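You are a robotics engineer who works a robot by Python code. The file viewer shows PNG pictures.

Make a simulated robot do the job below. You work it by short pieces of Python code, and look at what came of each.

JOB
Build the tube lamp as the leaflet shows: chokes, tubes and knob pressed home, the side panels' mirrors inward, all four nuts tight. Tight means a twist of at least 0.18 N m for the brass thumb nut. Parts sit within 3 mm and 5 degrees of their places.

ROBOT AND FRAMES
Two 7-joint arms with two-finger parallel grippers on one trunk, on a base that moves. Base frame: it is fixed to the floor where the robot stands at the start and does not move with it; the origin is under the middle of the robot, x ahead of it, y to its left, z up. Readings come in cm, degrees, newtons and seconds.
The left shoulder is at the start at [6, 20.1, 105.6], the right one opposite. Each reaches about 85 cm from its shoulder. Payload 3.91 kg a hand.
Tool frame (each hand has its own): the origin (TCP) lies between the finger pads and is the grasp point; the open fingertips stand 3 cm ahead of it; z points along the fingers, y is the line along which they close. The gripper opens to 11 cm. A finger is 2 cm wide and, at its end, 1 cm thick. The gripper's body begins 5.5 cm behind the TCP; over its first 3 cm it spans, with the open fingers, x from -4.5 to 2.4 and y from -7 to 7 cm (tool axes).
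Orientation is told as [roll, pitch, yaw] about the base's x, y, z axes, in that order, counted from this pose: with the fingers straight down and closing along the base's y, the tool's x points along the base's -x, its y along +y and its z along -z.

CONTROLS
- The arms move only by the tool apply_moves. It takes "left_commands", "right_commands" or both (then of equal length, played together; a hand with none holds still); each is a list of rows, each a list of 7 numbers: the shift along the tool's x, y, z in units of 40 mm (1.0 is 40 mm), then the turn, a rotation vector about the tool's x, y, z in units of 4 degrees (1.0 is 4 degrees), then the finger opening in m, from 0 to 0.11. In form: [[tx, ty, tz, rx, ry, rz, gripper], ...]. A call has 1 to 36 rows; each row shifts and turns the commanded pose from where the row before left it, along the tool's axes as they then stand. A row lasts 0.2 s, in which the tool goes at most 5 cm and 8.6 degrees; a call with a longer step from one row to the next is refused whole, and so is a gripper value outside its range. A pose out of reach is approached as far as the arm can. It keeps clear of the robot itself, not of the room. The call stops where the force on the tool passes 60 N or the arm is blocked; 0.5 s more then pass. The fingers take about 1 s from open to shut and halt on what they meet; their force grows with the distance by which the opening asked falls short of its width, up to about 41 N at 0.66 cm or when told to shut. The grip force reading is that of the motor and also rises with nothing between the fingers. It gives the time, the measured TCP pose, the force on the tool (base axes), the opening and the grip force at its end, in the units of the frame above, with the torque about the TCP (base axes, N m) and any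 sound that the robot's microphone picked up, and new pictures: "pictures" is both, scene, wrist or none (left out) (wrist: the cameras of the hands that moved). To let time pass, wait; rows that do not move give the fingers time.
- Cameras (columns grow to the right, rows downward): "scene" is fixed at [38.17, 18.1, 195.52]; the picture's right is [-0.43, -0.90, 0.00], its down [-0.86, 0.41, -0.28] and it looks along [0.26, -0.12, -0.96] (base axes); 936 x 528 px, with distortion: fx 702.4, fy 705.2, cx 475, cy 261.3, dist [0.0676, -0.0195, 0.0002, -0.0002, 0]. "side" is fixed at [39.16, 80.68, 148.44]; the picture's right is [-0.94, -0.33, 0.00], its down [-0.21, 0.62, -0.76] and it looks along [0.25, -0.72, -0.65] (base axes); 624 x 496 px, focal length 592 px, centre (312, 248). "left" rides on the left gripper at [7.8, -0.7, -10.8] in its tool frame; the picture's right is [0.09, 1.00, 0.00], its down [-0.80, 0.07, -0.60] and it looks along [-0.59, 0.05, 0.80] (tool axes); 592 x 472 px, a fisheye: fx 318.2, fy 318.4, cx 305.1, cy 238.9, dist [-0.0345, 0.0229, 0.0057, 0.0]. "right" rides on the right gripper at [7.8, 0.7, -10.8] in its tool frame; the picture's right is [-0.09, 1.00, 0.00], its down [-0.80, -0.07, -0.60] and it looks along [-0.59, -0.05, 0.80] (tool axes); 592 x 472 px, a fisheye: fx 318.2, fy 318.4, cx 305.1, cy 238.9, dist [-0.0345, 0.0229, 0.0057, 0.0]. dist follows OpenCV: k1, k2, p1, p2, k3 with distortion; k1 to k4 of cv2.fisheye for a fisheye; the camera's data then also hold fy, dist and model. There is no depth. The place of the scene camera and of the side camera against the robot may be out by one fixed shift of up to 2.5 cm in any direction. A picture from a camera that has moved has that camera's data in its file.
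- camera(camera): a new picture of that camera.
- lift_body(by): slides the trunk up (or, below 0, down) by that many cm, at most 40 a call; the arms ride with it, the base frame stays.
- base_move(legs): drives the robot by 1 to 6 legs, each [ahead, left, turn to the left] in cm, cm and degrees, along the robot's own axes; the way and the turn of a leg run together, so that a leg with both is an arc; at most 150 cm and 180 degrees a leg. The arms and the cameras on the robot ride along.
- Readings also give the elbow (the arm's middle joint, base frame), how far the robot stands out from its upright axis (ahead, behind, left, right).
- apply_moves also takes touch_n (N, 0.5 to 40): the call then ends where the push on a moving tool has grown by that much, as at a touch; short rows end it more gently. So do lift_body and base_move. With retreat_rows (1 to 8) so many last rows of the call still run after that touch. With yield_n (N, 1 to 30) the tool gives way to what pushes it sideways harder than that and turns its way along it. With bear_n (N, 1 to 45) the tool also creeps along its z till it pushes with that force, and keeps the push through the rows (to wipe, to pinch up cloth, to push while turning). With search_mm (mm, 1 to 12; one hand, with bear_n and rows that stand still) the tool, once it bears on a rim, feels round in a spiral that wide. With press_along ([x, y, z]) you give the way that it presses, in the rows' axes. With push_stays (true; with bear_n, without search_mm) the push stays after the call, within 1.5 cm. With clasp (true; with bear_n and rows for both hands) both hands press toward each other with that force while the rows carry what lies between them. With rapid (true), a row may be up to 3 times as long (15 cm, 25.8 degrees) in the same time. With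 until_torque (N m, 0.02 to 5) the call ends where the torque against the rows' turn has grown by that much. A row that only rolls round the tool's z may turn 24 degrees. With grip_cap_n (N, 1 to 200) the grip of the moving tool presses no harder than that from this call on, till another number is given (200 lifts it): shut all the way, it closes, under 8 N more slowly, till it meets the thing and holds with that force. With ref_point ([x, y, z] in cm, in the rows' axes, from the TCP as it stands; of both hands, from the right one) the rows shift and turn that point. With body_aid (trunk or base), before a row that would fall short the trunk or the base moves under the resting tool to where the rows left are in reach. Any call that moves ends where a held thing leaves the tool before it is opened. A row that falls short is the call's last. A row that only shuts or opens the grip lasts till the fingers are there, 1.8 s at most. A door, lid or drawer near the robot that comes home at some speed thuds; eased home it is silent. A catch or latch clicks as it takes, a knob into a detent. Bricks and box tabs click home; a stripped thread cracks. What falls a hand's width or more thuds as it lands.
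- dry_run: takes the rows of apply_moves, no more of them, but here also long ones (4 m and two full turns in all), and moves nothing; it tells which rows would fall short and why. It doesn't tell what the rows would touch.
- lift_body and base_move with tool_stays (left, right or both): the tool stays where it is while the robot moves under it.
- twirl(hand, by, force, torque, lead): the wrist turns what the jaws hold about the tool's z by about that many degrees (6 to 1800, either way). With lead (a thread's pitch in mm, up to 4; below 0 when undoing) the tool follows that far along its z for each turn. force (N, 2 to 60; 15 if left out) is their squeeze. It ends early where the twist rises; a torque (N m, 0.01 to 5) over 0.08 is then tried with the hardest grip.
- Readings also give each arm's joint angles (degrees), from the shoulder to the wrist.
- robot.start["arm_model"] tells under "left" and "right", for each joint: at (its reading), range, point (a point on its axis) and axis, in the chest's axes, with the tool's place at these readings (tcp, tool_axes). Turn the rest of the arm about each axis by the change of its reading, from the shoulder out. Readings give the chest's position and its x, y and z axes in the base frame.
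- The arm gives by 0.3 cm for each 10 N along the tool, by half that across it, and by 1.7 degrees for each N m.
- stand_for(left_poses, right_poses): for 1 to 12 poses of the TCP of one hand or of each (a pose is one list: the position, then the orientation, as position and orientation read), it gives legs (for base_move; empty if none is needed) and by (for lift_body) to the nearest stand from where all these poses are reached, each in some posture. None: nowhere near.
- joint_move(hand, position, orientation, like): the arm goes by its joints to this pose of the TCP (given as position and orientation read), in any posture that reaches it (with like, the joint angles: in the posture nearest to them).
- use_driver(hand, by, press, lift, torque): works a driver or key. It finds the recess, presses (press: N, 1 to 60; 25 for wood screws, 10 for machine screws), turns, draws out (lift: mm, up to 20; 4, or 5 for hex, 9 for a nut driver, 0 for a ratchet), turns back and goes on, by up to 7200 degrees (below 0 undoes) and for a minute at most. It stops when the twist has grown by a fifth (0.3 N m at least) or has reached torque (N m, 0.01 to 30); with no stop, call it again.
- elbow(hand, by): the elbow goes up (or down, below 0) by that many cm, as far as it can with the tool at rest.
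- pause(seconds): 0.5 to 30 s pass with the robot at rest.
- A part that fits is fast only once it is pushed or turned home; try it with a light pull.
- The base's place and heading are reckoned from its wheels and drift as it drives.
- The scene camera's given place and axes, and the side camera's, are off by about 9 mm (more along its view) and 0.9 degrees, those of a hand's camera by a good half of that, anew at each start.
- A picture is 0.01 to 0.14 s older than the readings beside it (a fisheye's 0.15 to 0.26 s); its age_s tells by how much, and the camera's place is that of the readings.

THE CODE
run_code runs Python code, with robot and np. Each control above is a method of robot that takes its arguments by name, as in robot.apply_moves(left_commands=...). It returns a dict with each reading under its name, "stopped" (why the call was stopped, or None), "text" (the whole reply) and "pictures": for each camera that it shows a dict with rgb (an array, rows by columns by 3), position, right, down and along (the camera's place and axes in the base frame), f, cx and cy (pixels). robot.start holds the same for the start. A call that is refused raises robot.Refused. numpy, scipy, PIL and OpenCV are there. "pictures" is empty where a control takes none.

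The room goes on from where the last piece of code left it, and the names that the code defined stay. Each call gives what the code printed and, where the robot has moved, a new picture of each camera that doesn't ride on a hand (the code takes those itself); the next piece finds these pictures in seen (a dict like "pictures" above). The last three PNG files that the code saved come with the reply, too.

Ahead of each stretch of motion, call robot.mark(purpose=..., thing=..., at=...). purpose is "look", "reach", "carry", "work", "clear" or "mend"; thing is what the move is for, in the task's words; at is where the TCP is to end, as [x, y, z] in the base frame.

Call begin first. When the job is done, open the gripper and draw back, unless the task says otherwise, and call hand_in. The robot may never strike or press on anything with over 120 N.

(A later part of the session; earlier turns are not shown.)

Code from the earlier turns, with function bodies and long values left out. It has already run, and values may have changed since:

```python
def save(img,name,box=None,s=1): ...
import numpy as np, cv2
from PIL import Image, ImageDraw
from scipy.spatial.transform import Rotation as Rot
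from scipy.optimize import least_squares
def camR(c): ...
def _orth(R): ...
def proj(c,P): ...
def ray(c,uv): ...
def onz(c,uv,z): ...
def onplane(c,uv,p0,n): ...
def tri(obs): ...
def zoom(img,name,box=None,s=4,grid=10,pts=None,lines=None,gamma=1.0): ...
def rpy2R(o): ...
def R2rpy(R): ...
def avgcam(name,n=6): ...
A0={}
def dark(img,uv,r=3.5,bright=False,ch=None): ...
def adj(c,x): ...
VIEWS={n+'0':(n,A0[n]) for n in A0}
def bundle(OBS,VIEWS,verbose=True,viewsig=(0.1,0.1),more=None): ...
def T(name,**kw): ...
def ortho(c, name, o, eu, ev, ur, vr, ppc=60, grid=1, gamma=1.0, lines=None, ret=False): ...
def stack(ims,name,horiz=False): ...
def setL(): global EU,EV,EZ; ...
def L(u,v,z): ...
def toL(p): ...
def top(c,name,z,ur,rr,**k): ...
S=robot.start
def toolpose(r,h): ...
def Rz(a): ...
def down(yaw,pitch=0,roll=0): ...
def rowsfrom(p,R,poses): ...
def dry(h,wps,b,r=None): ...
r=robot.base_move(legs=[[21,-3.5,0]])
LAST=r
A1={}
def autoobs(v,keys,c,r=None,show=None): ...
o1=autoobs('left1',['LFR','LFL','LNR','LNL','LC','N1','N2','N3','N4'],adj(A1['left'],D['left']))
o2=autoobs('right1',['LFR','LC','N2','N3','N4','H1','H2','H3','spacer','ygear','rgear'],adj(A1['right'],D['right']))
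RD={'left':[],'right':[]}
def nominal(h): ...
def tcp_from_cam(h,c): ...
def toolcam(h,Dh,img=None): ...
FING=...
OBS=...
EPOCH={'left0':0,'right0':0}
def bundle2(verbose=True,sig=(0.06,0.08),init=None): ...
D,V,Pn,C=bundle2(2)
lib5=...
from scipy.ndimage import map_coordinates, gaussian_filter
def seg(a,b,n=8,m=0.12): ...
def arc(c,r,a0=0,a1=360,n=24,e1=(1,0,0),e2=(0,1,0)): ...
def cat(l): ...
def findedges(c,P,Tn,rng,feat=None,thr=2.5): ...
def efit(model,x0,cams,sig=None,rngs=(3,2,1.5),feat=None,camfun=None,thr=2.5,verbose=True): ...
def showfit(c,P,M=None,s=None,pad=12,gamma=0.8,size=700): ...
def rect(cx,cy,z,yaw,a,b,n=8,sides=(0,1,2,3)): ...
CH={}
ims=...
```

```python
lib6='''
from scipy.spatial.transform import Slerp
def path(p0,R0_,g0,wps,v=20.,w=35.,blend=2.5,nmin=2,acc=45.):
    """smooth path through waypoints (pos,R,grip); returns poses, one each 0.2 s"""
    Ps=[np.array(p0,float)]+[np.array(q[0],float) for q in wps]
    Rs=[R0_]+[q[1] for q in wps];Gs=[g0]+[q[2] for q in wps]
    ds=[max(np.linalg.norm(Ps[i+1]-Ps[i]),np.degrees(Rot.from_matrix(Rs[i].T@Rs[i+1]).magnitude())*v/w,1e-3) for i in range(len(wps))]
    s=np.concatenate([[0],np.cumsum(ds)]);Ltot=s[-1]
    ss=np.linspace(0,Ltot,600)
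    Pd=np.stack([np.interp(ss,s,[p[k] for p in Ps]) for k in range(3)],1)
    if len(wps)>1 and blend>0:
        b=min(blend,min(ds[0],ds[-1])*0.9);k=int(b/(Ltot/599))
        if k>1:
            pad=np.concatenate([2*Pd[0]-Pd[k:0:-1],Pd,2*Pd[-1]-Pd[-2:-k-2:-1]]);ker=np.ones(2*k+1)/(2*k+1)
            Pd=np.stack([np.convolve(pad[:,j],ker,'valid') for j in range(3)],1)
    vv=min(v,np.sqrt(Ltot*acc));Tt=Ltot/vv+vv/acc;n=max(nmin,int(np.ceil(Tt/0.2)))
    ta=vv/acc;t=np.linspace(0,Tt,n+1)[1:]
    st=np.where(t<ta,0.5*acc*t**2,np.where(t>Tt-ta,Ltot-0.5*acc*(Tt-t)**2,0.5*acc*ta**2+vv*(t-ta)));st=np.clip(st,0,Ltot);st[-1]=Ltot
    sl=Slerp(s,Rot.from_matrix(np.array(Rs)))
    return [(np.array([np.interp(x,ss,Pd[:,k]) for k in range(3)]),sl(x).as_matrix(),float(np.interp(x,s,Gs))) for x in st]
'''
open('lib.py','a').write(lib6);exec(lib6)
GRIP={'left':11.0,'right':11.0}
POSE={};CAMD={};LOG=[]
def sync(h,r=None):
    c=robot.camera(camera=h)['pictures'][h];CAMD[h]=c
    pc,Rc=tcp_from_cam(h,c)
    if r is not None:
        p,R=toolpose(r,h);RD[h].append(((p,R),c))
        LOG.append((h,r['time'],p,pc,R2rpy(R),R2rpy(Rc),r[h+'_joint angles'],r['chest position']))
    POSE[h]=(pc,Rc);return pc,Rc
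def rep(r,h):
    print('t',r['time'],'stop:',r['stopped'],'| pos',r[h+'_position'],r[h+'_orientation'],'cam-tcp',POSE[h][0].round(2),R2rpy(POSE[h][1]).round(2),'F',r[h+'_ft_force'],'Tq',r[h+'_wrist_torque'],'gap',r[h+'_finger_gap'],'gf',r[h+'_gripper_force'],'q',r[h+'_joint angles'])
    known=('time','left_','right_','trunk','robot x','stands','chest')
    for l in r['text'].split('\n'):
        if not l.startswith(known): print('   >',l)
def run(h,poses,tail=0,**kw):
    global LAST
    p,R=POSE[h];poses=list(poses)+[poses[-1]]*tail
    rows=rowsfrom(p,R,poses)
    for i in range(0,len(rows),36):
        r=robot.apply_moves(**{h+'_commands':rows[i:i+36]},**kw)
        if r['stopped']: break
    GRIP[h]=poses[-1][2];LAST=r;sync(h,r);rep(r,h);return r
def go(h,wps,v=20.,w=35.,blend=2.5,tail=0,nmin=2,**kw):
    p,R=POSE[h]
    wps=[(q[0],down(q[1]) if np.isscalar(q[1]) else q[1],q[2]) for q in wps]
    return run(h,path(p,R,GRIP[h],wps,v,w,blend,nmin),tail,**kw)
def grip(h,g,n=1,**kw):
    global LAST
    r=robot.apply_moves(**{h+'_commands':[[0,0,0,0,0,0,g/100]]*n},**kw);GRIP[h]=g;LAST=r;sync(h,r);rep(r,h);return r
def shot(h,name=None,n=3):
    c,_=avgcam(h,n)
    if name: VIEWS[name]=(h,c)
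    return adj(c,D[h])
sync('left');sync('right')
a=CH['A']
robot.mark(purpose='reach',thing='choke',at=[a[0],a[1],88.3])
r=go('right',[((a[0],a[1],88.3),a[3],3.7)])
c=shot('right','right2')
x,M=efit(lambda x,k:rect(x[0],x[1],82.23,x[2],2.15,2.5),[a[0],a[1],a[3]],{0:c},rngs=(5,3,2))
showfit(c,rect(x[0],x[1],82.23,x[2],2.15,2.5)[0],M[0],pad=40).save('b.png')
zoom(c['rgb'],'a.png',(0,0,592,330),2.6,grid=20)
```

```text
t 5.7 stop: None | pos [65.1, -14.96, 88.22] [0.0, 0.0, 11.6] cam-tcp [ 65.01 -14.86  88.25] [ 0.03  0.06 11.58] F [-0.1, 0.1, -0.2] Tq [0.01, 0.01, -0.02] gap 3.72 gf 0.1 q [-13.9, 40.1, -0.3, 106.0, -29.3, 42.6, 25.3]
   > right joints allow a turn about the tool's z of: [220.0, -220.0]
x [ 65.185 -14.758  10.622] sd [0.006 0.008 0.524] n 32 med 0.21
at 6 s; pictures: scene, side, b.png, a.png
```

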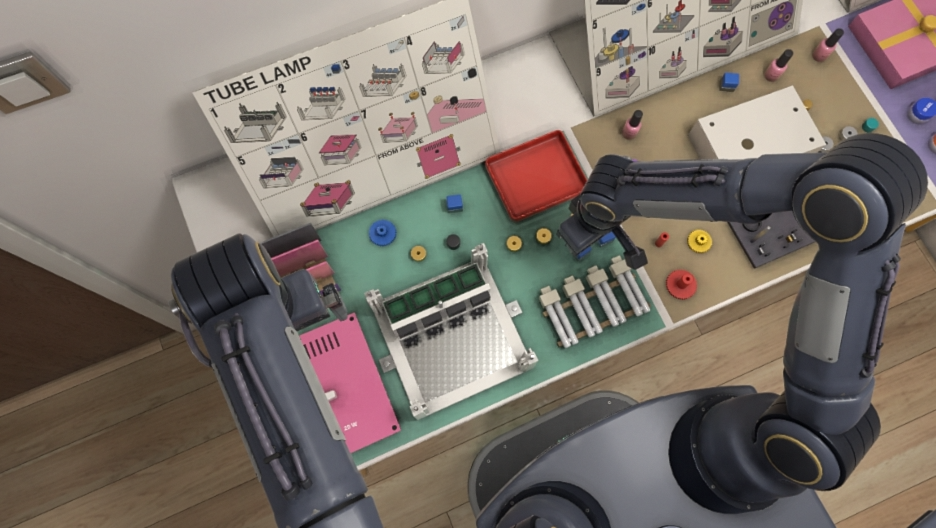

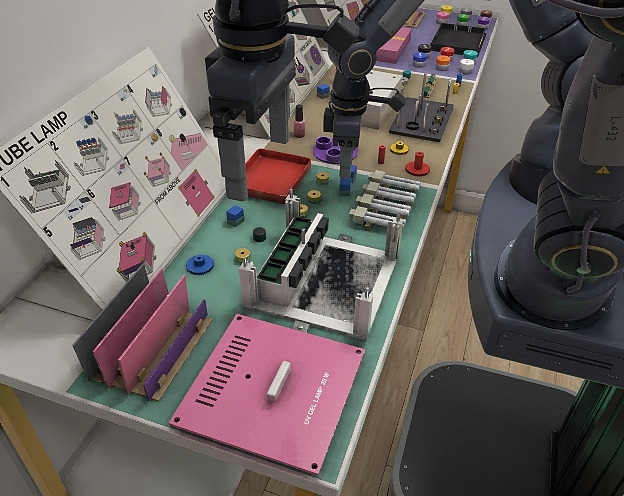

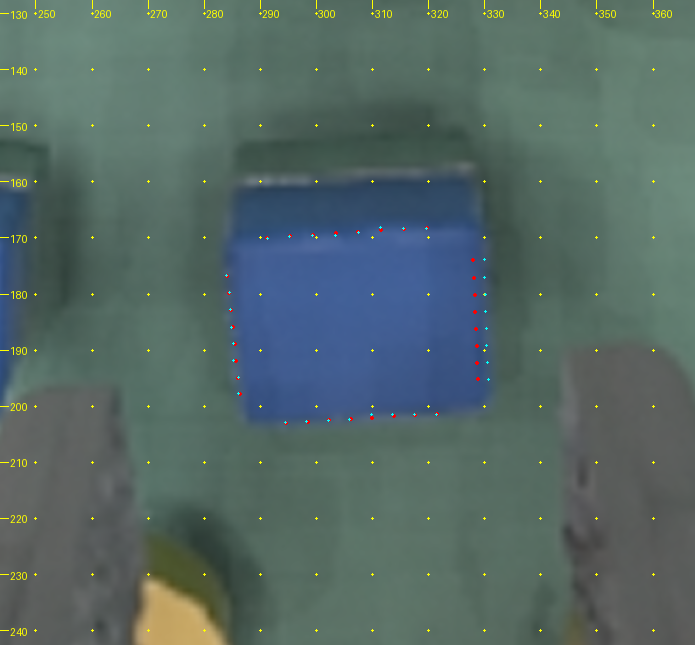

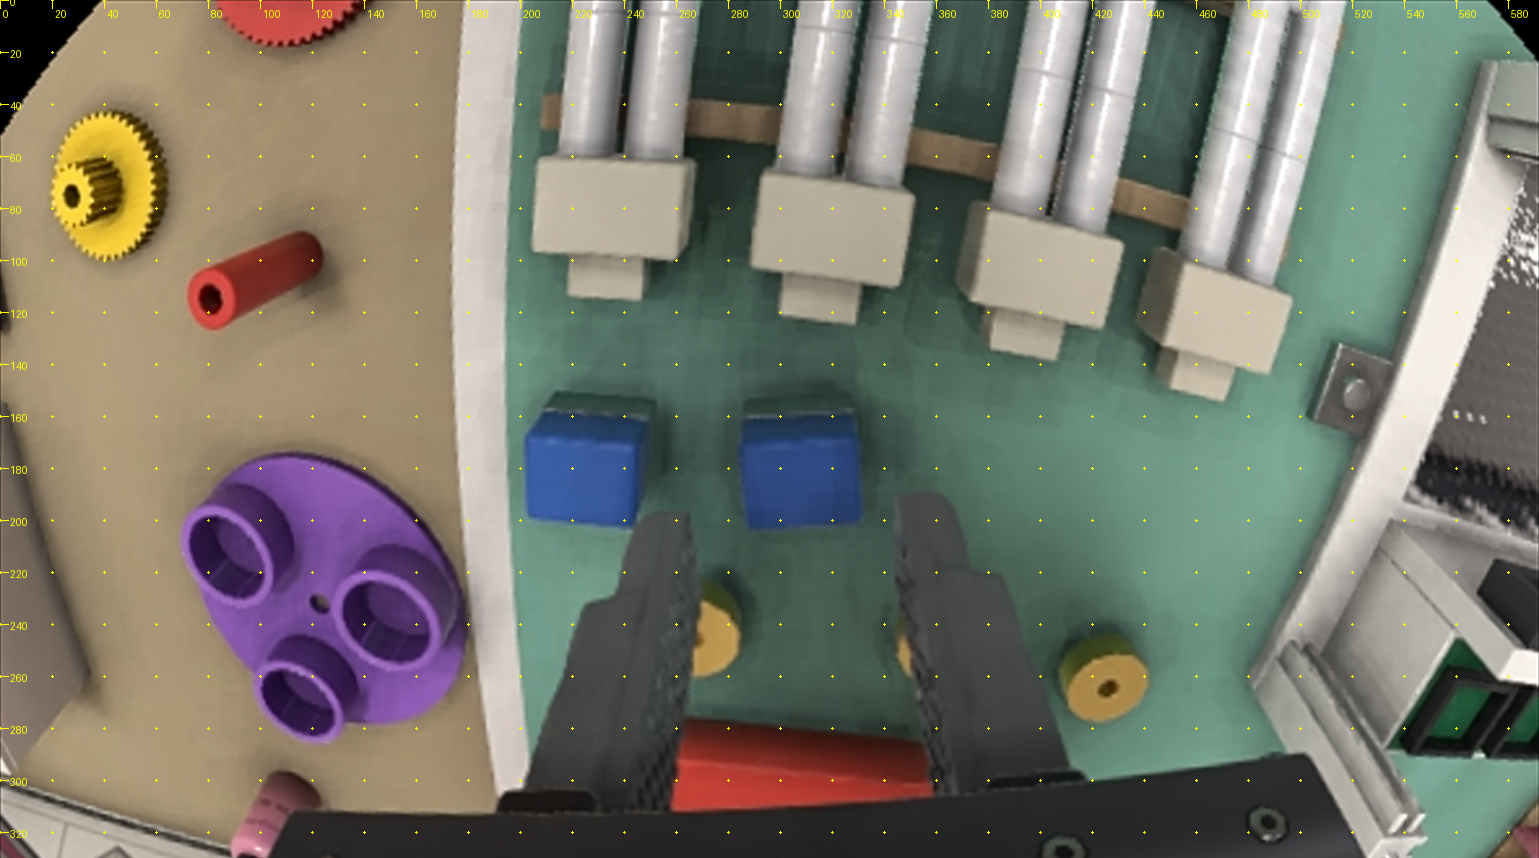

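```python
def fitchoke(c,a,z=82.2,show='b.png'):
    m=lambda x,k:rect(x[0],x[1],z,x[2],x[3],x[4])
    x,M=efit(m,[a[0],a[1],a[3],2.18,2.58],{0:c},sig=[2,2,20,.05,.05],rngs=(6,4,2,1.5))
    if show: showfit(c,m(x,0)[0],M[0],pad=40).save(show)
    return x
x=fitchoke(c,[65.18,-14.8,0,11])
robot.mark(purpose='reach',thing='choke',at=[x[0],x[1],83.85])
r=go('right',[((x[0],x[1],83.85),x[2],3.6)],v=10)
r=grip('right',0)
c=shot('right','right3')
zoom(c['rgb'],'a.png',(230,140,390,300),7,gamma=0.7)
```

```text
x [ 65.187 -14.695  10.515   2.148   2.647] sd [0.007 0.005 0.454 0.013 0.01 ] n 32 med 0.13
t 7.1 stop: None | pos [65.36, -14.86, 83.79] [0.0, 0.2, 10.6] cam-tcp [ 65.37 -14.9   83.83] [ 0.08  0.22 10.52] F [0.8, 0.7, 0.3] Tq [0.0, 0.0, -0.03] gap 3.64 gf 0.0 q [-13.4, 46.3, -2.5, 105.4, -30.8, 36.7, 27.4]
   > right joints allow a turn about the tool's z of: [220.0, -230.0]
t 7.7 stop: None | pos [65.32, -14.76, 83.91] [0.0, 0.1, 10.6] cam-tcp [ 65.36 -14.83  83.77] [ 0.14  0.04 10.51] F [-0.5, 0.5, -0.2] Tq [-0.02, 0.0, 0.01] gap 2.56 gf 40.8 q [-13.5, 46.1, -2.6, 105.8, -31.0, 36.2, 27.6]
   > right joints allow a turn about the tool's z of: [220.0, -230.0]
at 8 s; pictures: scene, side, b.png, a.png
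```

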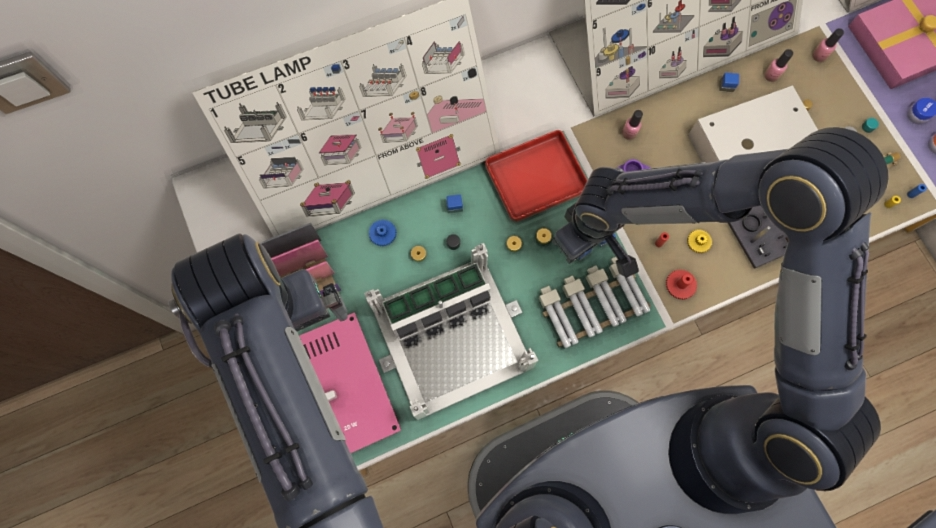

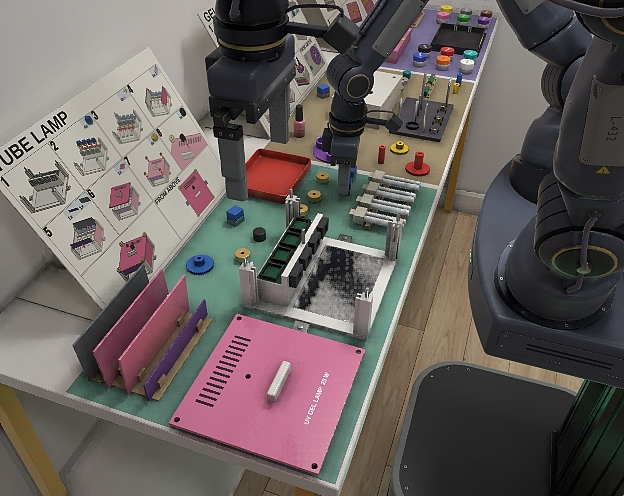

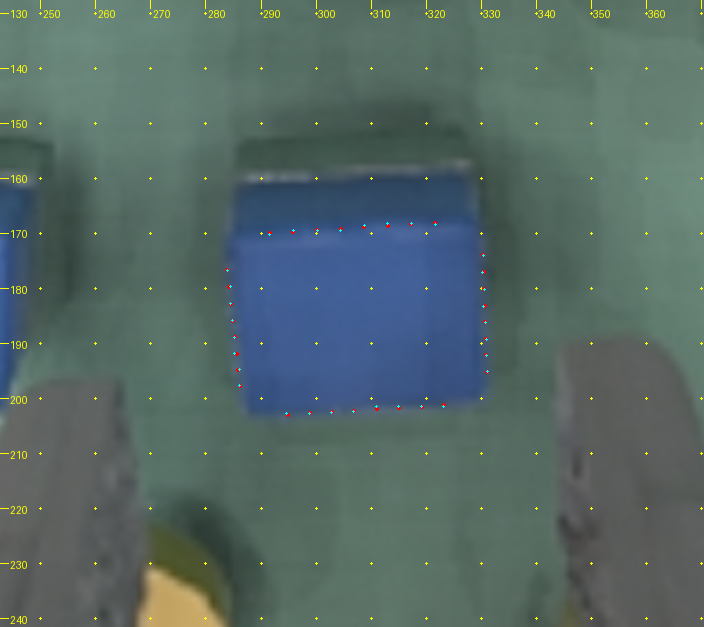

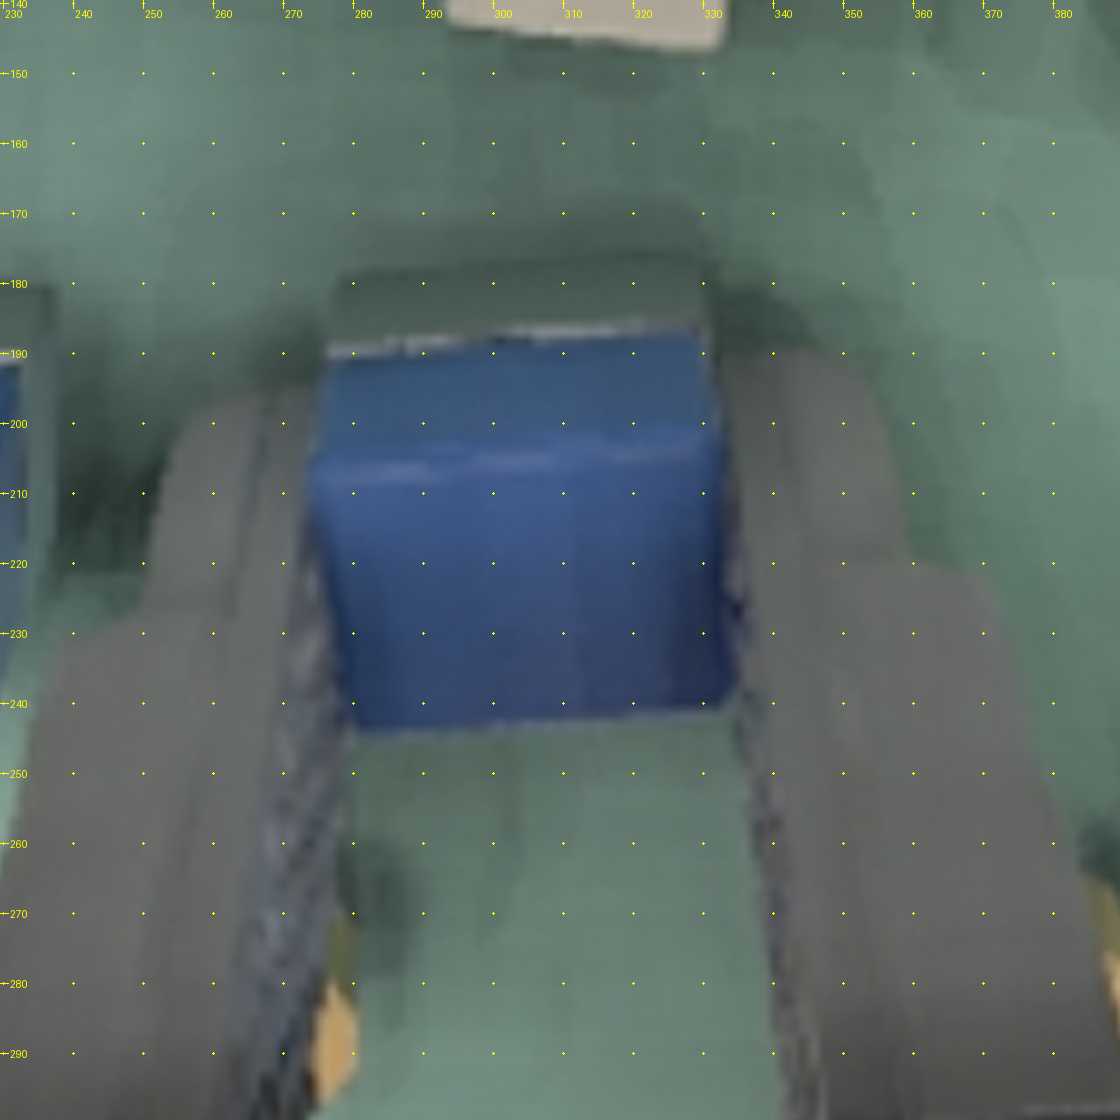

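```python
tc=toolcam('right',D['right'],c['rgb'])
def chokeT(x,k=0):
    X,Y,Zb,yaw,a,b,H,hs=x;Q=Rz(yaw);o=np.array([X,Y,0])
    f=lambda p:o+Q@np.array(p)
    return cat([seg(f((a/2,-b/2,Zb)),f((a/2,b/2,Zb)),10),seg(f((a/2,-b/2,Zb-hs)),f((a/2,b/2,Zb-hs)),10),seg(f((a/2,-b/2,Zb-H)),f((a/2,b/2,Zb-H)),10),seg(f((-a/2,-b/2,Zb-H)),f((-a/2,b/2,Zb-H)),10),seg(f((a/2,-b/2,Zb)),f((a/2,-b/2,Zb-hs)),4,.25),seg(f((a/2,b/2,Zb)),f((a/2,b/2,Zb-hs)),4,.25)])
xa,M=efit(chokeT,[0,0,4.28,0,2.2,2.6,2.65,1.1],{0:tc},sig=[.5,.3,.03,3,.02,.05,.05,.2],rngs=(3,2,1.5),thr=1)
showfit(tc,chokeT(xa)[0],M[0],pad=20).save('b.png')
LO=np.array([61.3,11.24,0]);LY=-1.15;setL()
p=POSE['right'][0];t=L(6.85,-6.3,91.2)
robot.mark(purpose='carry',thing='choke',at=list(t))
r=go('right',[((p[0],p[1]+1,95.8),6,0),((t[0],t[1],95.8),LY,0),(t,LY,0)],blend=2.0)
c=shot('right','right4',4)
zoom(c['rgb'],'a.png',(170,0,592,320),3.6,grid=20,gamma=0.7)
```

```text
x [0.209 0.    4.279 0.141 2.058 2.626 2.867 1.369] sd [0.019 0.009 0.03  0.32  0.014 0.015 0.019 0.02 ] n 44 med 0.19
t 10.6 stop: None | pos [67.83, 4.77, 91.27] [0.1, -0.1, -1.1] cam-tcp [67.88  4.72 91.24] [ 0.13 -0.14 -1.01] F [-0.1, -0.7, -0.7] Tq [0.06, 0.0, 0.0] gap 2.56 gf 40.9 q [-33.4, 56.5, 2.7, 79.3, -22.1, 57.7, 50.4]
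   > right joints allow a turn about the tool's z of: [170.0, -240.0]
at 11 s; pictures: scene, side, b.png, a.png
```

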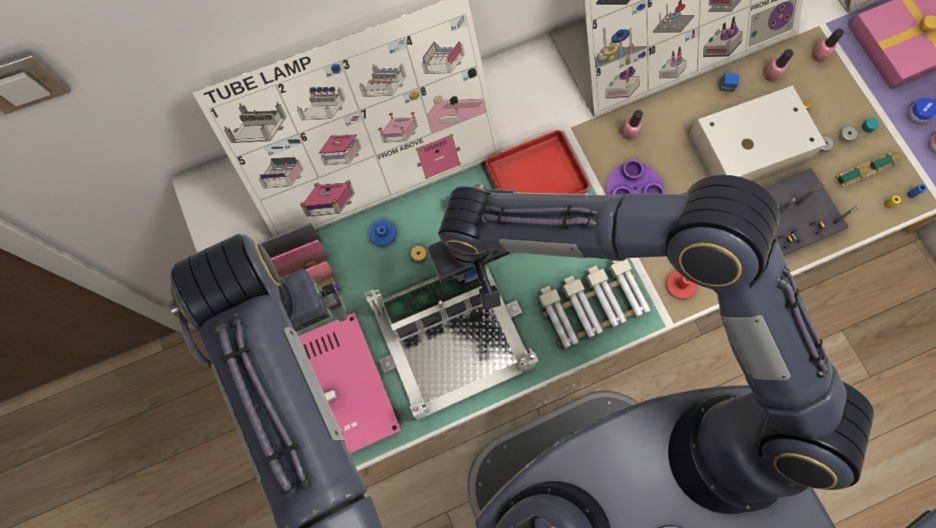

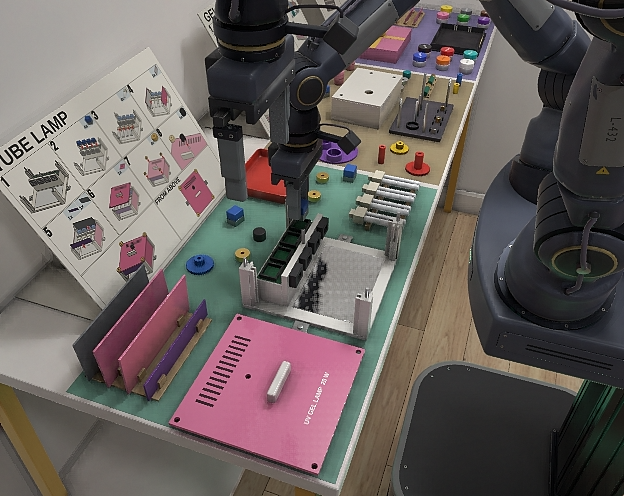

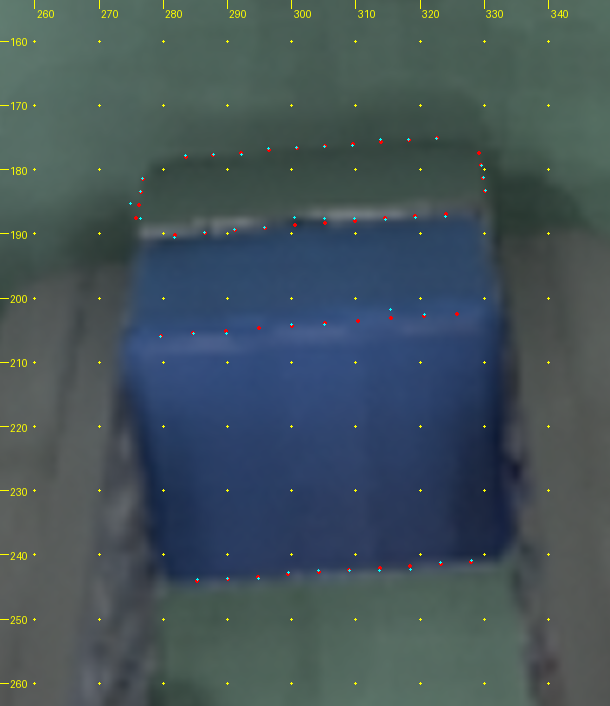

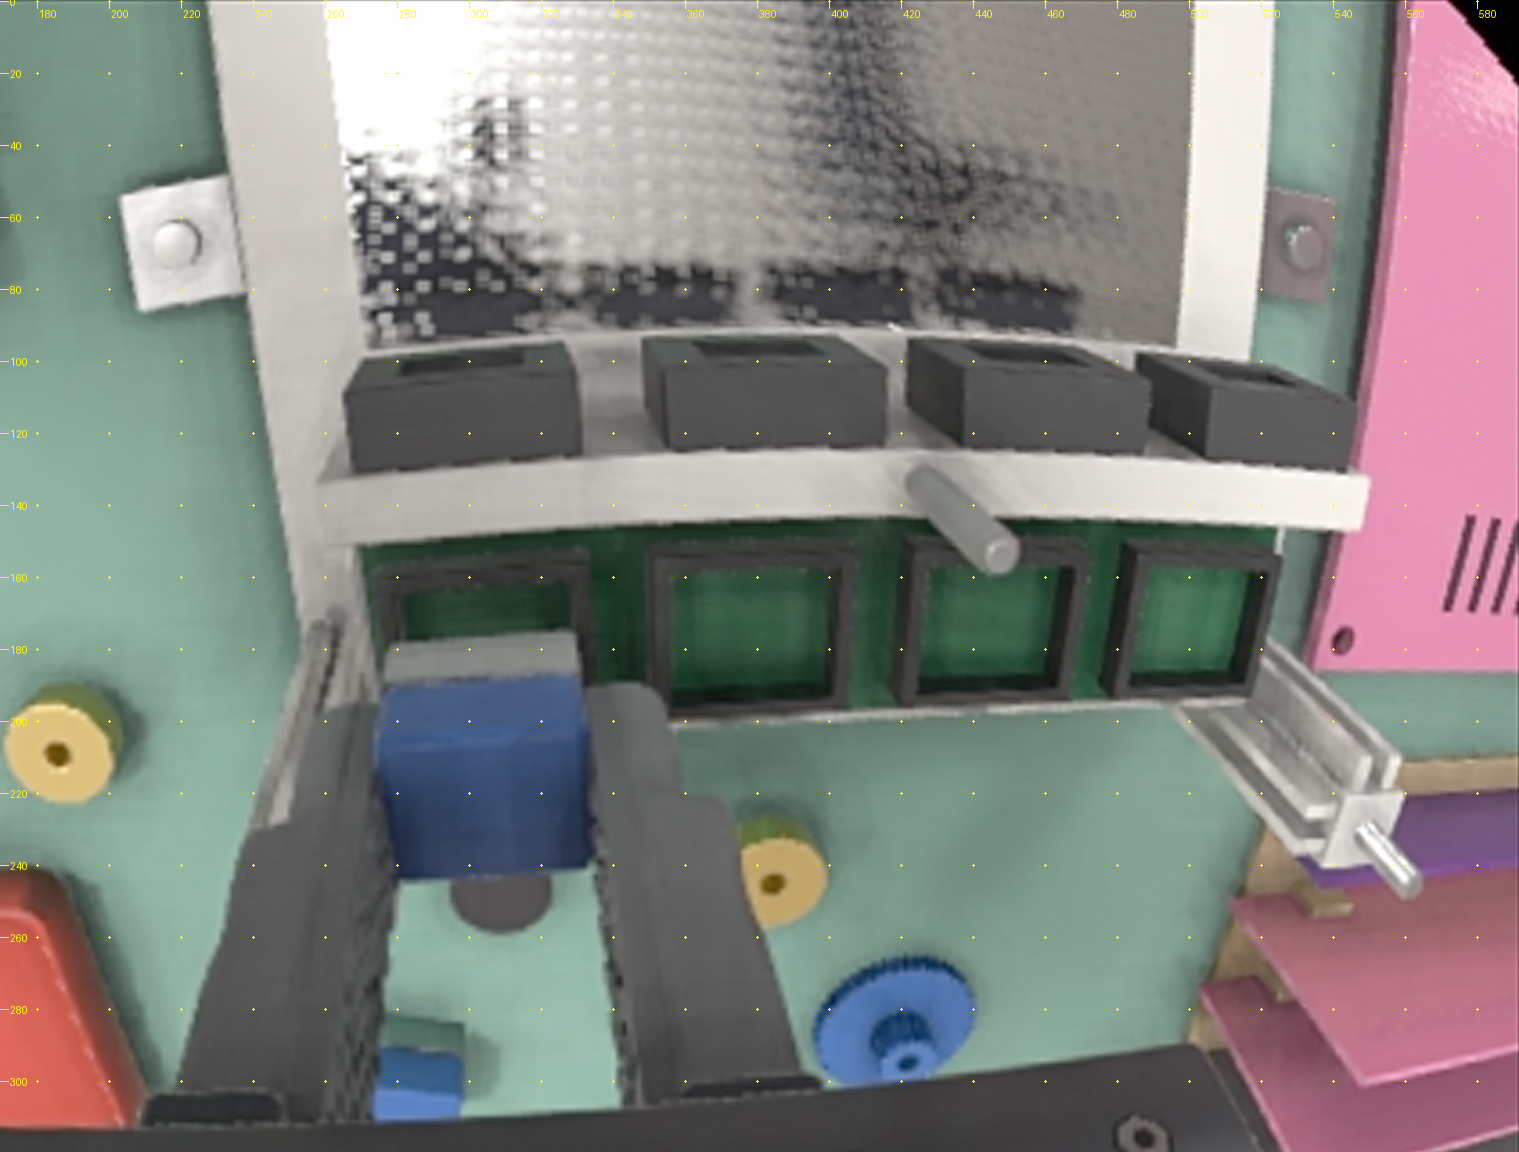

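```python
def circobs(v,k,rad,c=None,a=(0,360),rngs=(5,3,2),dz=0):
    c=c or adj(VIEWS[v][1],D[VIEWS[v][0]]);p=Pn[k]
    m=lambda x,kk:arc((x[0],x[1],p[2]+dz),x[2],*a,n=32)
    x,M=efit(m,[p[0],p[1],rad],{0:c},sig=[1,1,.03],rngs=rngs)
    uv=proj(c,(x[0],x[1],p[2]))[0]
    global OBS
    OBS=[o for o in OBS if not(o[0]==v and o[1]==k)]+[(v,k,uv)]
    return showfit(c,m(x,0)[0],M[0],size=300,pad=6)
def addobs(v,k,uv):
    global OBS
    OBS=[o for o in OBS if not(o[0]==v and o[1]==k)]+[(v,k,np.array(uv,float))]
ims=[circobs('right2','N2',1.25),circobs('right4','N2',1.25),circobs('right1','N2',1.25,rngs=(2,1.5)),circobs('right4','N1',1.25,a=(-20,190))]
stack(ims,'c.png',True)
for v,k,g,rr in [('right2','spacer',(80.8,114),6),('right2','ygear',(27.5,75),5.5),('right4','gear',(421.5,294.5),3.5),('right4','LFR',(542.5,177.5),5.5)]:
    q=dark(VIEWS[v][1]['rgb'],g,rr);print(k,q);addobs(v,k,q)
addobs('right4','pin',(447.7,153.5));addobs('right4','scrR',(218.7,66.8));addobs('right4','scrL',(532.3,68));addobs('right2','scrR',(521.8,150.8))
D,V,Pn,C=bundle2(2)
c=C['right4']
stack([top(c,None,85.25,(4,10),(-9,9),ppc=85,grid=0.5,gamma=0.55),top(c,None,86.6,(1,5),(-9,9),ppc=85,grid=0.5,gamma=0.7)],'a.png')
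stack([top(c,None,87.7,(7.5,11),(-11,-7.5),ppc=150,grid=0.5),top(C['left1'],None,87.7,(7.5,11),(-11,-7.5),ppc=150,grid=0.5)],'b.png',True)
```

```text
x [71.202 -4.726  1.3  ] sd [0.009 0.008 0.006] n 32 med 0.12
x [70.948 -5.141  1.277] sd [0.008 0.008 0.006] n 32 med 0.12
x [71.304 -5.168  1.285] sd [0.015 0.016 0.011] n 32 med 0.13
x [76.272 10.533  1.292] sd [0.009 0.019 0.013] n 31 med 0.1
spacer [ 80.53472271 114.52142846]
ygear [27.23167661 74.93584791]
gear [421.70511535 294.91313942]
LFR [542.3095344  177.43725296]
E [ 0.29 -0.05  0.03  0.94  3.  ] cost 54.35562676398119
scene [-0.83 -2.91  0.92 -0.37  0.46 -0.87]
side [-1.33 -0.48  0.93  0.27  0.78 -0.16]
left [-0.12 -0.15 -0.68  0.45 -0.16  0.16]
right [-0.15 -0.19  0.17  0.93 -0.03 -0.04]
mount left [  8.08  -0.99 -11.38]
mount right [  7.89   0.69 -10.53]
left0 [-0.03 -0.02  0.01  0.06 -0.01 -0.01]
right0 [ 0.03  0.03 -0.02 -0.03  0.02  0.02]
left1 [-0.05  0.03 -0.04 -0.05 -0.02 -0.05]
right1 [ 0.08 -0.09 -0.08  0.09  0.07  0.04]
right2 [-0.04 -0.04  0.15  0.02 -0.04 -0.05]
right4 [ 0.02  0.06  0.01 -0.03  0.    0.01]
left 11.0 [[0.0, -0.1], [0.1, -0.3], [0.2, 0.3], [-0.3, 0.1]]
right 11.03 [[-0.1, -0.1], [-0.0, 0.2], [-0.0, 0.1], [-0.0, -0.1]]
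H1 [ 74.76 -44.12  85.78] {}
H2 [ 71.14 -58.36  85.75] {}
H3 [ 65.19 -57.84  85.78] {}
LC [64.73 34.56 81.49] {}
LFL [70.68 43.88 81.43] {}
LFR [70.31 24.96 81.46] {}
LNL [51.8  44.28 81.52] {}
LNR [51.42 25.38 81.55] {}
N1 [76.15 10.49 81.14] {}
N2 [70.9  -5.05 81.19] {}
N3 [ 70.03 -10.28  81.2 ] {}
N4 [ 70.46 -17.05  81.25] {}
gear [82.37 14.56 81.54] {}
lidFR [71.08 24.15 81.53] {}
lidNR [50.61 24.52 81.41] {'scene0': [0.7, 0.0]}
matFL [88.09 43.96 79.75] {}
matNL [48.88 44.81 79.87] {}
matNR [ 47.61 -21.84  80.01] {}
pin [64.81 11.17 89.8 ] {'left1': [-0.1, -0.6]}
rgear [ 52.88 -27.67  83.92] {}
scrL [61.27 22.66 80.56] {'scene0': [-0.5, 0.1]}
scrR [60.8  -0.18 80.53] {'scene0': [-0.5, -0.2], 'left1': [-1.0, -0.2]}
spacer [ 60.81 -27.91  83.84] {}
ygear [ 58.17 -34.26  81.68] {}
at 11 s; pictures: c.png, a.png, b.png
```

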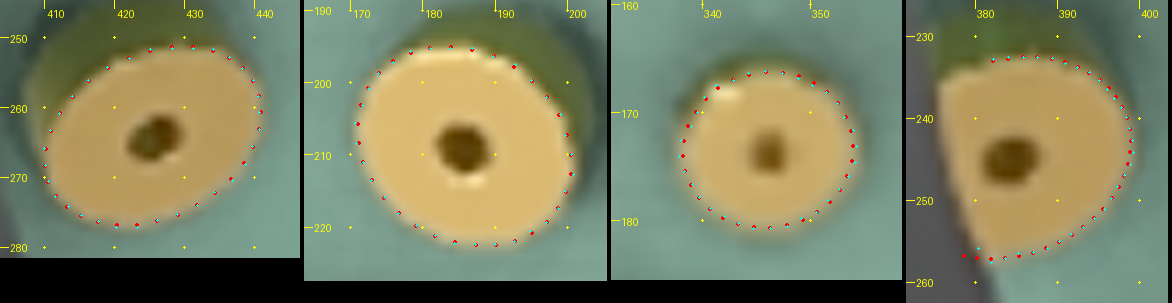

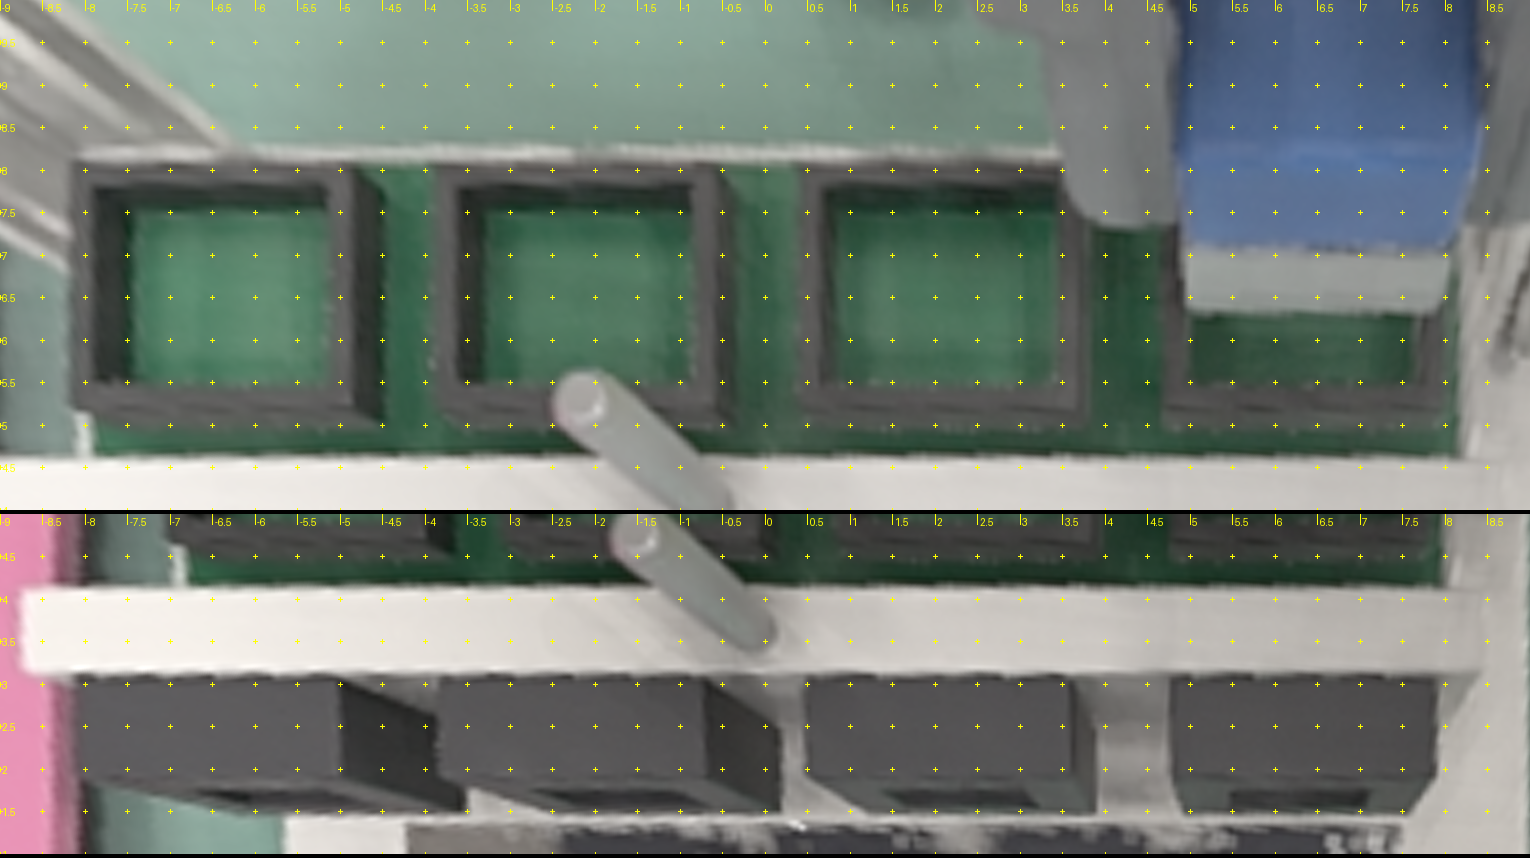

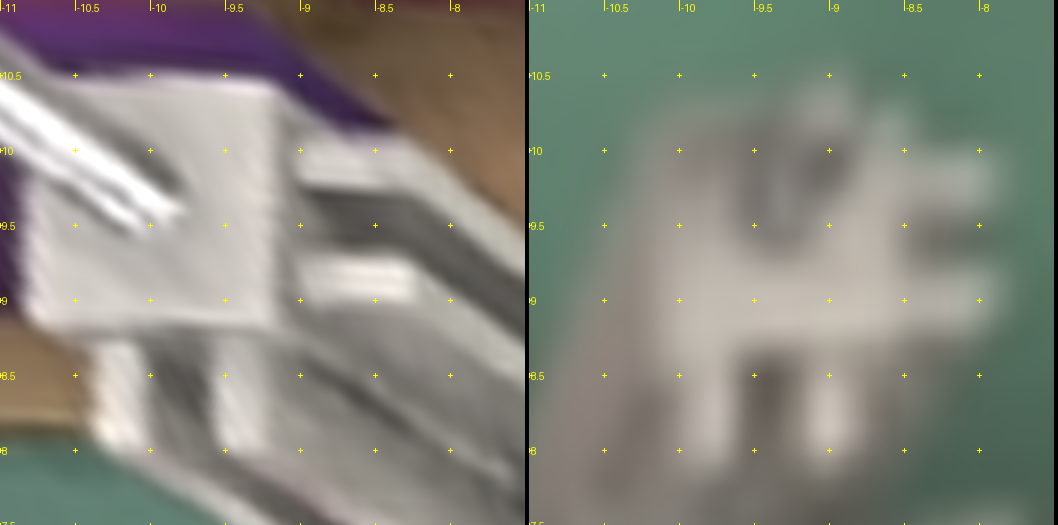

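```python
lib7='''
from scipy.spatial import cKDTree
LP0=dict(B=10.2,zb=0.55,a1=3.25,a2=4.25,b=8.4,zw=7.0,u2=8.65,zk=4.85,pu=8.5,pb=8.2,zp=5.0,us=6.8,ia=2.3,ib=2.7,t=0.3,zr=5.65,pitch=4.2,s1=2.05,sw=1.55,zs1=4.9,zs2=6.95,pc=9.45,pw=0.75,zt=8.2,sl=0.22,ft=0.3,fl=0.75,zf=8.0,tb=12.5,tw=1.1,tz=0.25)
def lampboxes(q):
    B=[];N=[]
    def add(n,*b): B.append(b);N.append(n)
    add('plate',-q['B'],q['B'],-q['B'],q['B'],0,q['zb'])
    add('wall',q['a1'],q['a2'],-q['b'],q['b'],q['zb'],q['zw'])
    add('block',q['a2'],q['u2'],-q['b'],q['b'],q['zb'],q['zk'])
    add('pcb',q['a2'],q['pu'],-q['pb'],q['pb'],q['zk'],q['zp'])
    for i in(-1.5,-.5,.5,1.5):
        v=i*q['pitch'];u=q['us'];a=q['ia']/2;b=q['ib']/2;t=q['t']
        add('seat',u-a-t,u-a,v-b-t,v+b+t,q['zp'],q['zr']);add('seat',u+a,u+a+t,v-b-t,v+b+t,q['zp'],q['zr'])
        add('seat',u-a,u+a,v-b-t,v-b,q['zp'],q['zr']);add('seat',u-a,u+a,v+b,v+b+t,q['zp'],q['zr'])
        add('sock',q['s1'],q['a1'],v-q['sw'],v+q['sw'],q['zs1'],q['zs2'])
    for su in(-1,1):
        for sv in(-1,1):
            c=q['pc'];w=q['pw'];S=lambda s,a,b:(min(s*a,s*b),max(s*a,s*b))
            add('post',*S(su,c-w,c+w),*S(sv,c-w,c+w),q['zb'],q['zt'])
            for s in(-1,1):
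                add('fl',*S(su,c-w-q['fl'],c-w),*S(sv,c+s*q['sl'],c+s*(q['sl']+q['ft'])),q['zb'],q['zf'])
                add('fl',*S(su,c+s*q['sl'],c+s*(q['sl']+q['ft'])),*S(sv,c-w-q['fl'],c-w),q['zb'],q['zf'])
    for sv in(-1,1): add('tab',-q['tw'],q['tw'],*S(sv,q['B'],q['tb']),0,q['tz'])
    return np.array(B,float),N
def hits(o,P,B,eps=0.02):
    d=P-o;d[np.abs(d)<1e-9]=1e-9
    lo=B[:,0::2]+eps;hi=B[:,1::2]-eps
    t1=(lo[None]-o)/d[:,None];t2=(hi[None]-o)/d[:,None]
    tn=np.minimum(t1,t2).max(2);tf=np.maximum(t1,t2).min(2)
    return ((tn<tf)&(tn<0.999)&(tf>0)).any(1)
def boxsamples(B,step=0.3):
    I=[];W=[];A=[]
    for i,b in enumerate(B):
        for ax in range(3):
            ln=b[2*ax+1]-b[2*ax]
            if ln<0.45: continue
            n=max(2,int(ln/step));ts=(np.arange(n)+0.5)/n
            o=[k for k in range(3) if k!=ax]
            for s0 in(0,1):
                for s1 in(0,1):
                    w=np.zeros((n,3));w[:,ax]=ts;w[:,o[0]]=s0;w[:,o[1]]=s1
                    W.append(w);I+= [i]*n;A+=[ax]*n
    return np.array(I),np.concatenate(W),np.array(A)
def spos(B,I,W): return B[I,0::2]*(1-W)+B[I,1::2]*W
def inside(P,B): return ((P[:,None]>B[None,:,0::2])&(P[:,None]<B[None,:,1::2])).all(2).any(1)
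def realedges(B,I,W,A):
    P=spos(B,I,W);occ=[]
    e1=np.eye(3)[(A+1)%3];e2=np.eye(3)[(A+2)%3]
    for a,b in[(1,1),(1,-1),(-1,-1),(-1,1)]: occ.append(inside(P+0.01*(a*e1+b*e2),B))
    n=np.sum(occ,0);return (n==1)|(n==3)
def handboxes(g,held=None):
    b=[(-1.25,1.25,g/2-.12,g/2+1.15,0,3.15),(-1.25,1.25,-g/2-1.15,-g/2+.12,0,3.15),(-1.35,1.35,g/2-.12,g/2+1.75,-6,0.9),(-1.35,1.35,-g/2-1.75,-g/2+.12,-6,.9),(-4.5,2.7,-7,7,-14,-5.2),(-1.7,1.7,g/2-.2,g/2+2,-6,-3.9),(-1.7,1.7,-g/2-2,-g/2+.2,-6,-3.9)]
    return np.array(b+(held or []),float)
'''
open('lib.py','a').write(lib7);exec(lib7)
LQ=dict(LP0);LPOSE=np.array([61.03,11.22,79.9,-1.15])
def l2w(P,lp): return P@Rz(lp[3]).T+lp[:3]
def w2l(P,lp): return (np.array(P)-lp[:3])@Rz(lp[3])
GAPV={'left0':11,'right0':11,'left1':11,'right1':11,'right2':3.72,'right3':2.56,'right4':2.56}
CHOKE_HELD=[(-1.2,1.5,-1.4,1.4,1.3,4.45)]
HELDV={'right3':CHOKE_HELD,'right4':CHOKE_HELD};EXTRAV={}
def lampedges(v,c,rng,lp=None,q=None,minsep=2.6,thr=5,gap=None,held=None,extra=None,h=None):
    lp=LPOSE if lp is None else lp;q=q or LQ
    B,N=lampboxes(q);I,W,A=boxsamples(B);k=realedges(B,I,W,A);I,W,A=I[k],W[k],A[k]
    P=spos(B,I,W);o=w2l(c['position'],lp)
    ex=[(3.4,4.2,-.45,.45,7,10.1)]+[(su*9.45-.4,su*9.45+.4,sv*9.45-.4,sv*9.45+.4,8.2,10) for su in(-1,1) for sv in(-1,1)]+list(extra if extra is not None else EXTRAV.get(v,[]))
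    vis=~hits(o,P,np.concatenate([B,np.array(ex)]))
    Pw=l2w(P,lp);h=h or VIEWS[v][0]
    if h in RD:
        tc=toolcam(h,D[h]);Pt=tc['position']+((Pw-c['position'])@camR(c).T)@camR(tc)
        vis&=~hits(tc['position'],Pt,handboxes(gap if gap is not None else GAPV[v],held if held is not None else HELDV.get(v)),0)
    vis&=((Pw-c['position'])@c['along'])>3
    I,W,A,Pw=I[vis],W[vis],A[vis],Pw[vis];Tn=np.eye(3)[A]@Rz(lp[3]).T
    uv=proj(c,Pw);t=proj(c,Pw+0.02*Tn)-uv;ln=np.linalg.norm(t,axis=1);t/=ln[:,None];n=np.stack([-t[:,1],t[:,0]],1)
    tree=cKDTree(uv);keep=ln>0.02*2.0
    for i,nb in enumerate(tree.query_ball_point(uv,minsep+3.5)):
        d=uv[nb]-uv[i];dn=np.abs(d@n[i]);dt=np.abs(d@t[i])
        if ((dn>0.45)&(dn<minsep)&(dt<3.2)&(np.abs(t[nb]@t[i])>0.8)).any(): keep[i]=False
    I,W,A,Pw,Tn=I[keep],W[keep],A[keep],Pw[keep],Tn[keep]
    if len(I)==0: return None
    qq,n,ok=findedges(c,Pw,Tn,rng,thr=thr)
    return I[ok],W[ok],qq[ok],n[ok]
def drawlamp(c,box,s,E=None,lp=None,gamma=0.8):
    lp=LPOSE if lp is None else lp;B,N=lampboxes(LQ)
    im=zoom(c['rgb'],None,box,s,grid=20,gamma=gamma);d=ImageDraw.Draw(im);T=lambda p:((p[0]-box[0]+0.5)*s-0.5,(p[1]-box[1]+0.5)*s-0.5)
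    for p in proj(c,l2w(spos(B,E[0],E[1]),lp)):
        u,v=T(p);d.ellipse([u-1.5,v-1.5,u+1.5,v+1.5],fill=(255,0,0))
    for p in E[2]:
        u,v=T(p);d.ellipse([u-1,v-1,u+1,v+1],fill=(0,255,255))
    return im
E4=lampedges('right4',C['right4'],2.5);print(len(E4[0]))
drawlamp(C['right4'],(190,0,592,270),3.8,E4).save('a.png')
```

```text
832
at 11 s; pictures: a.png
```

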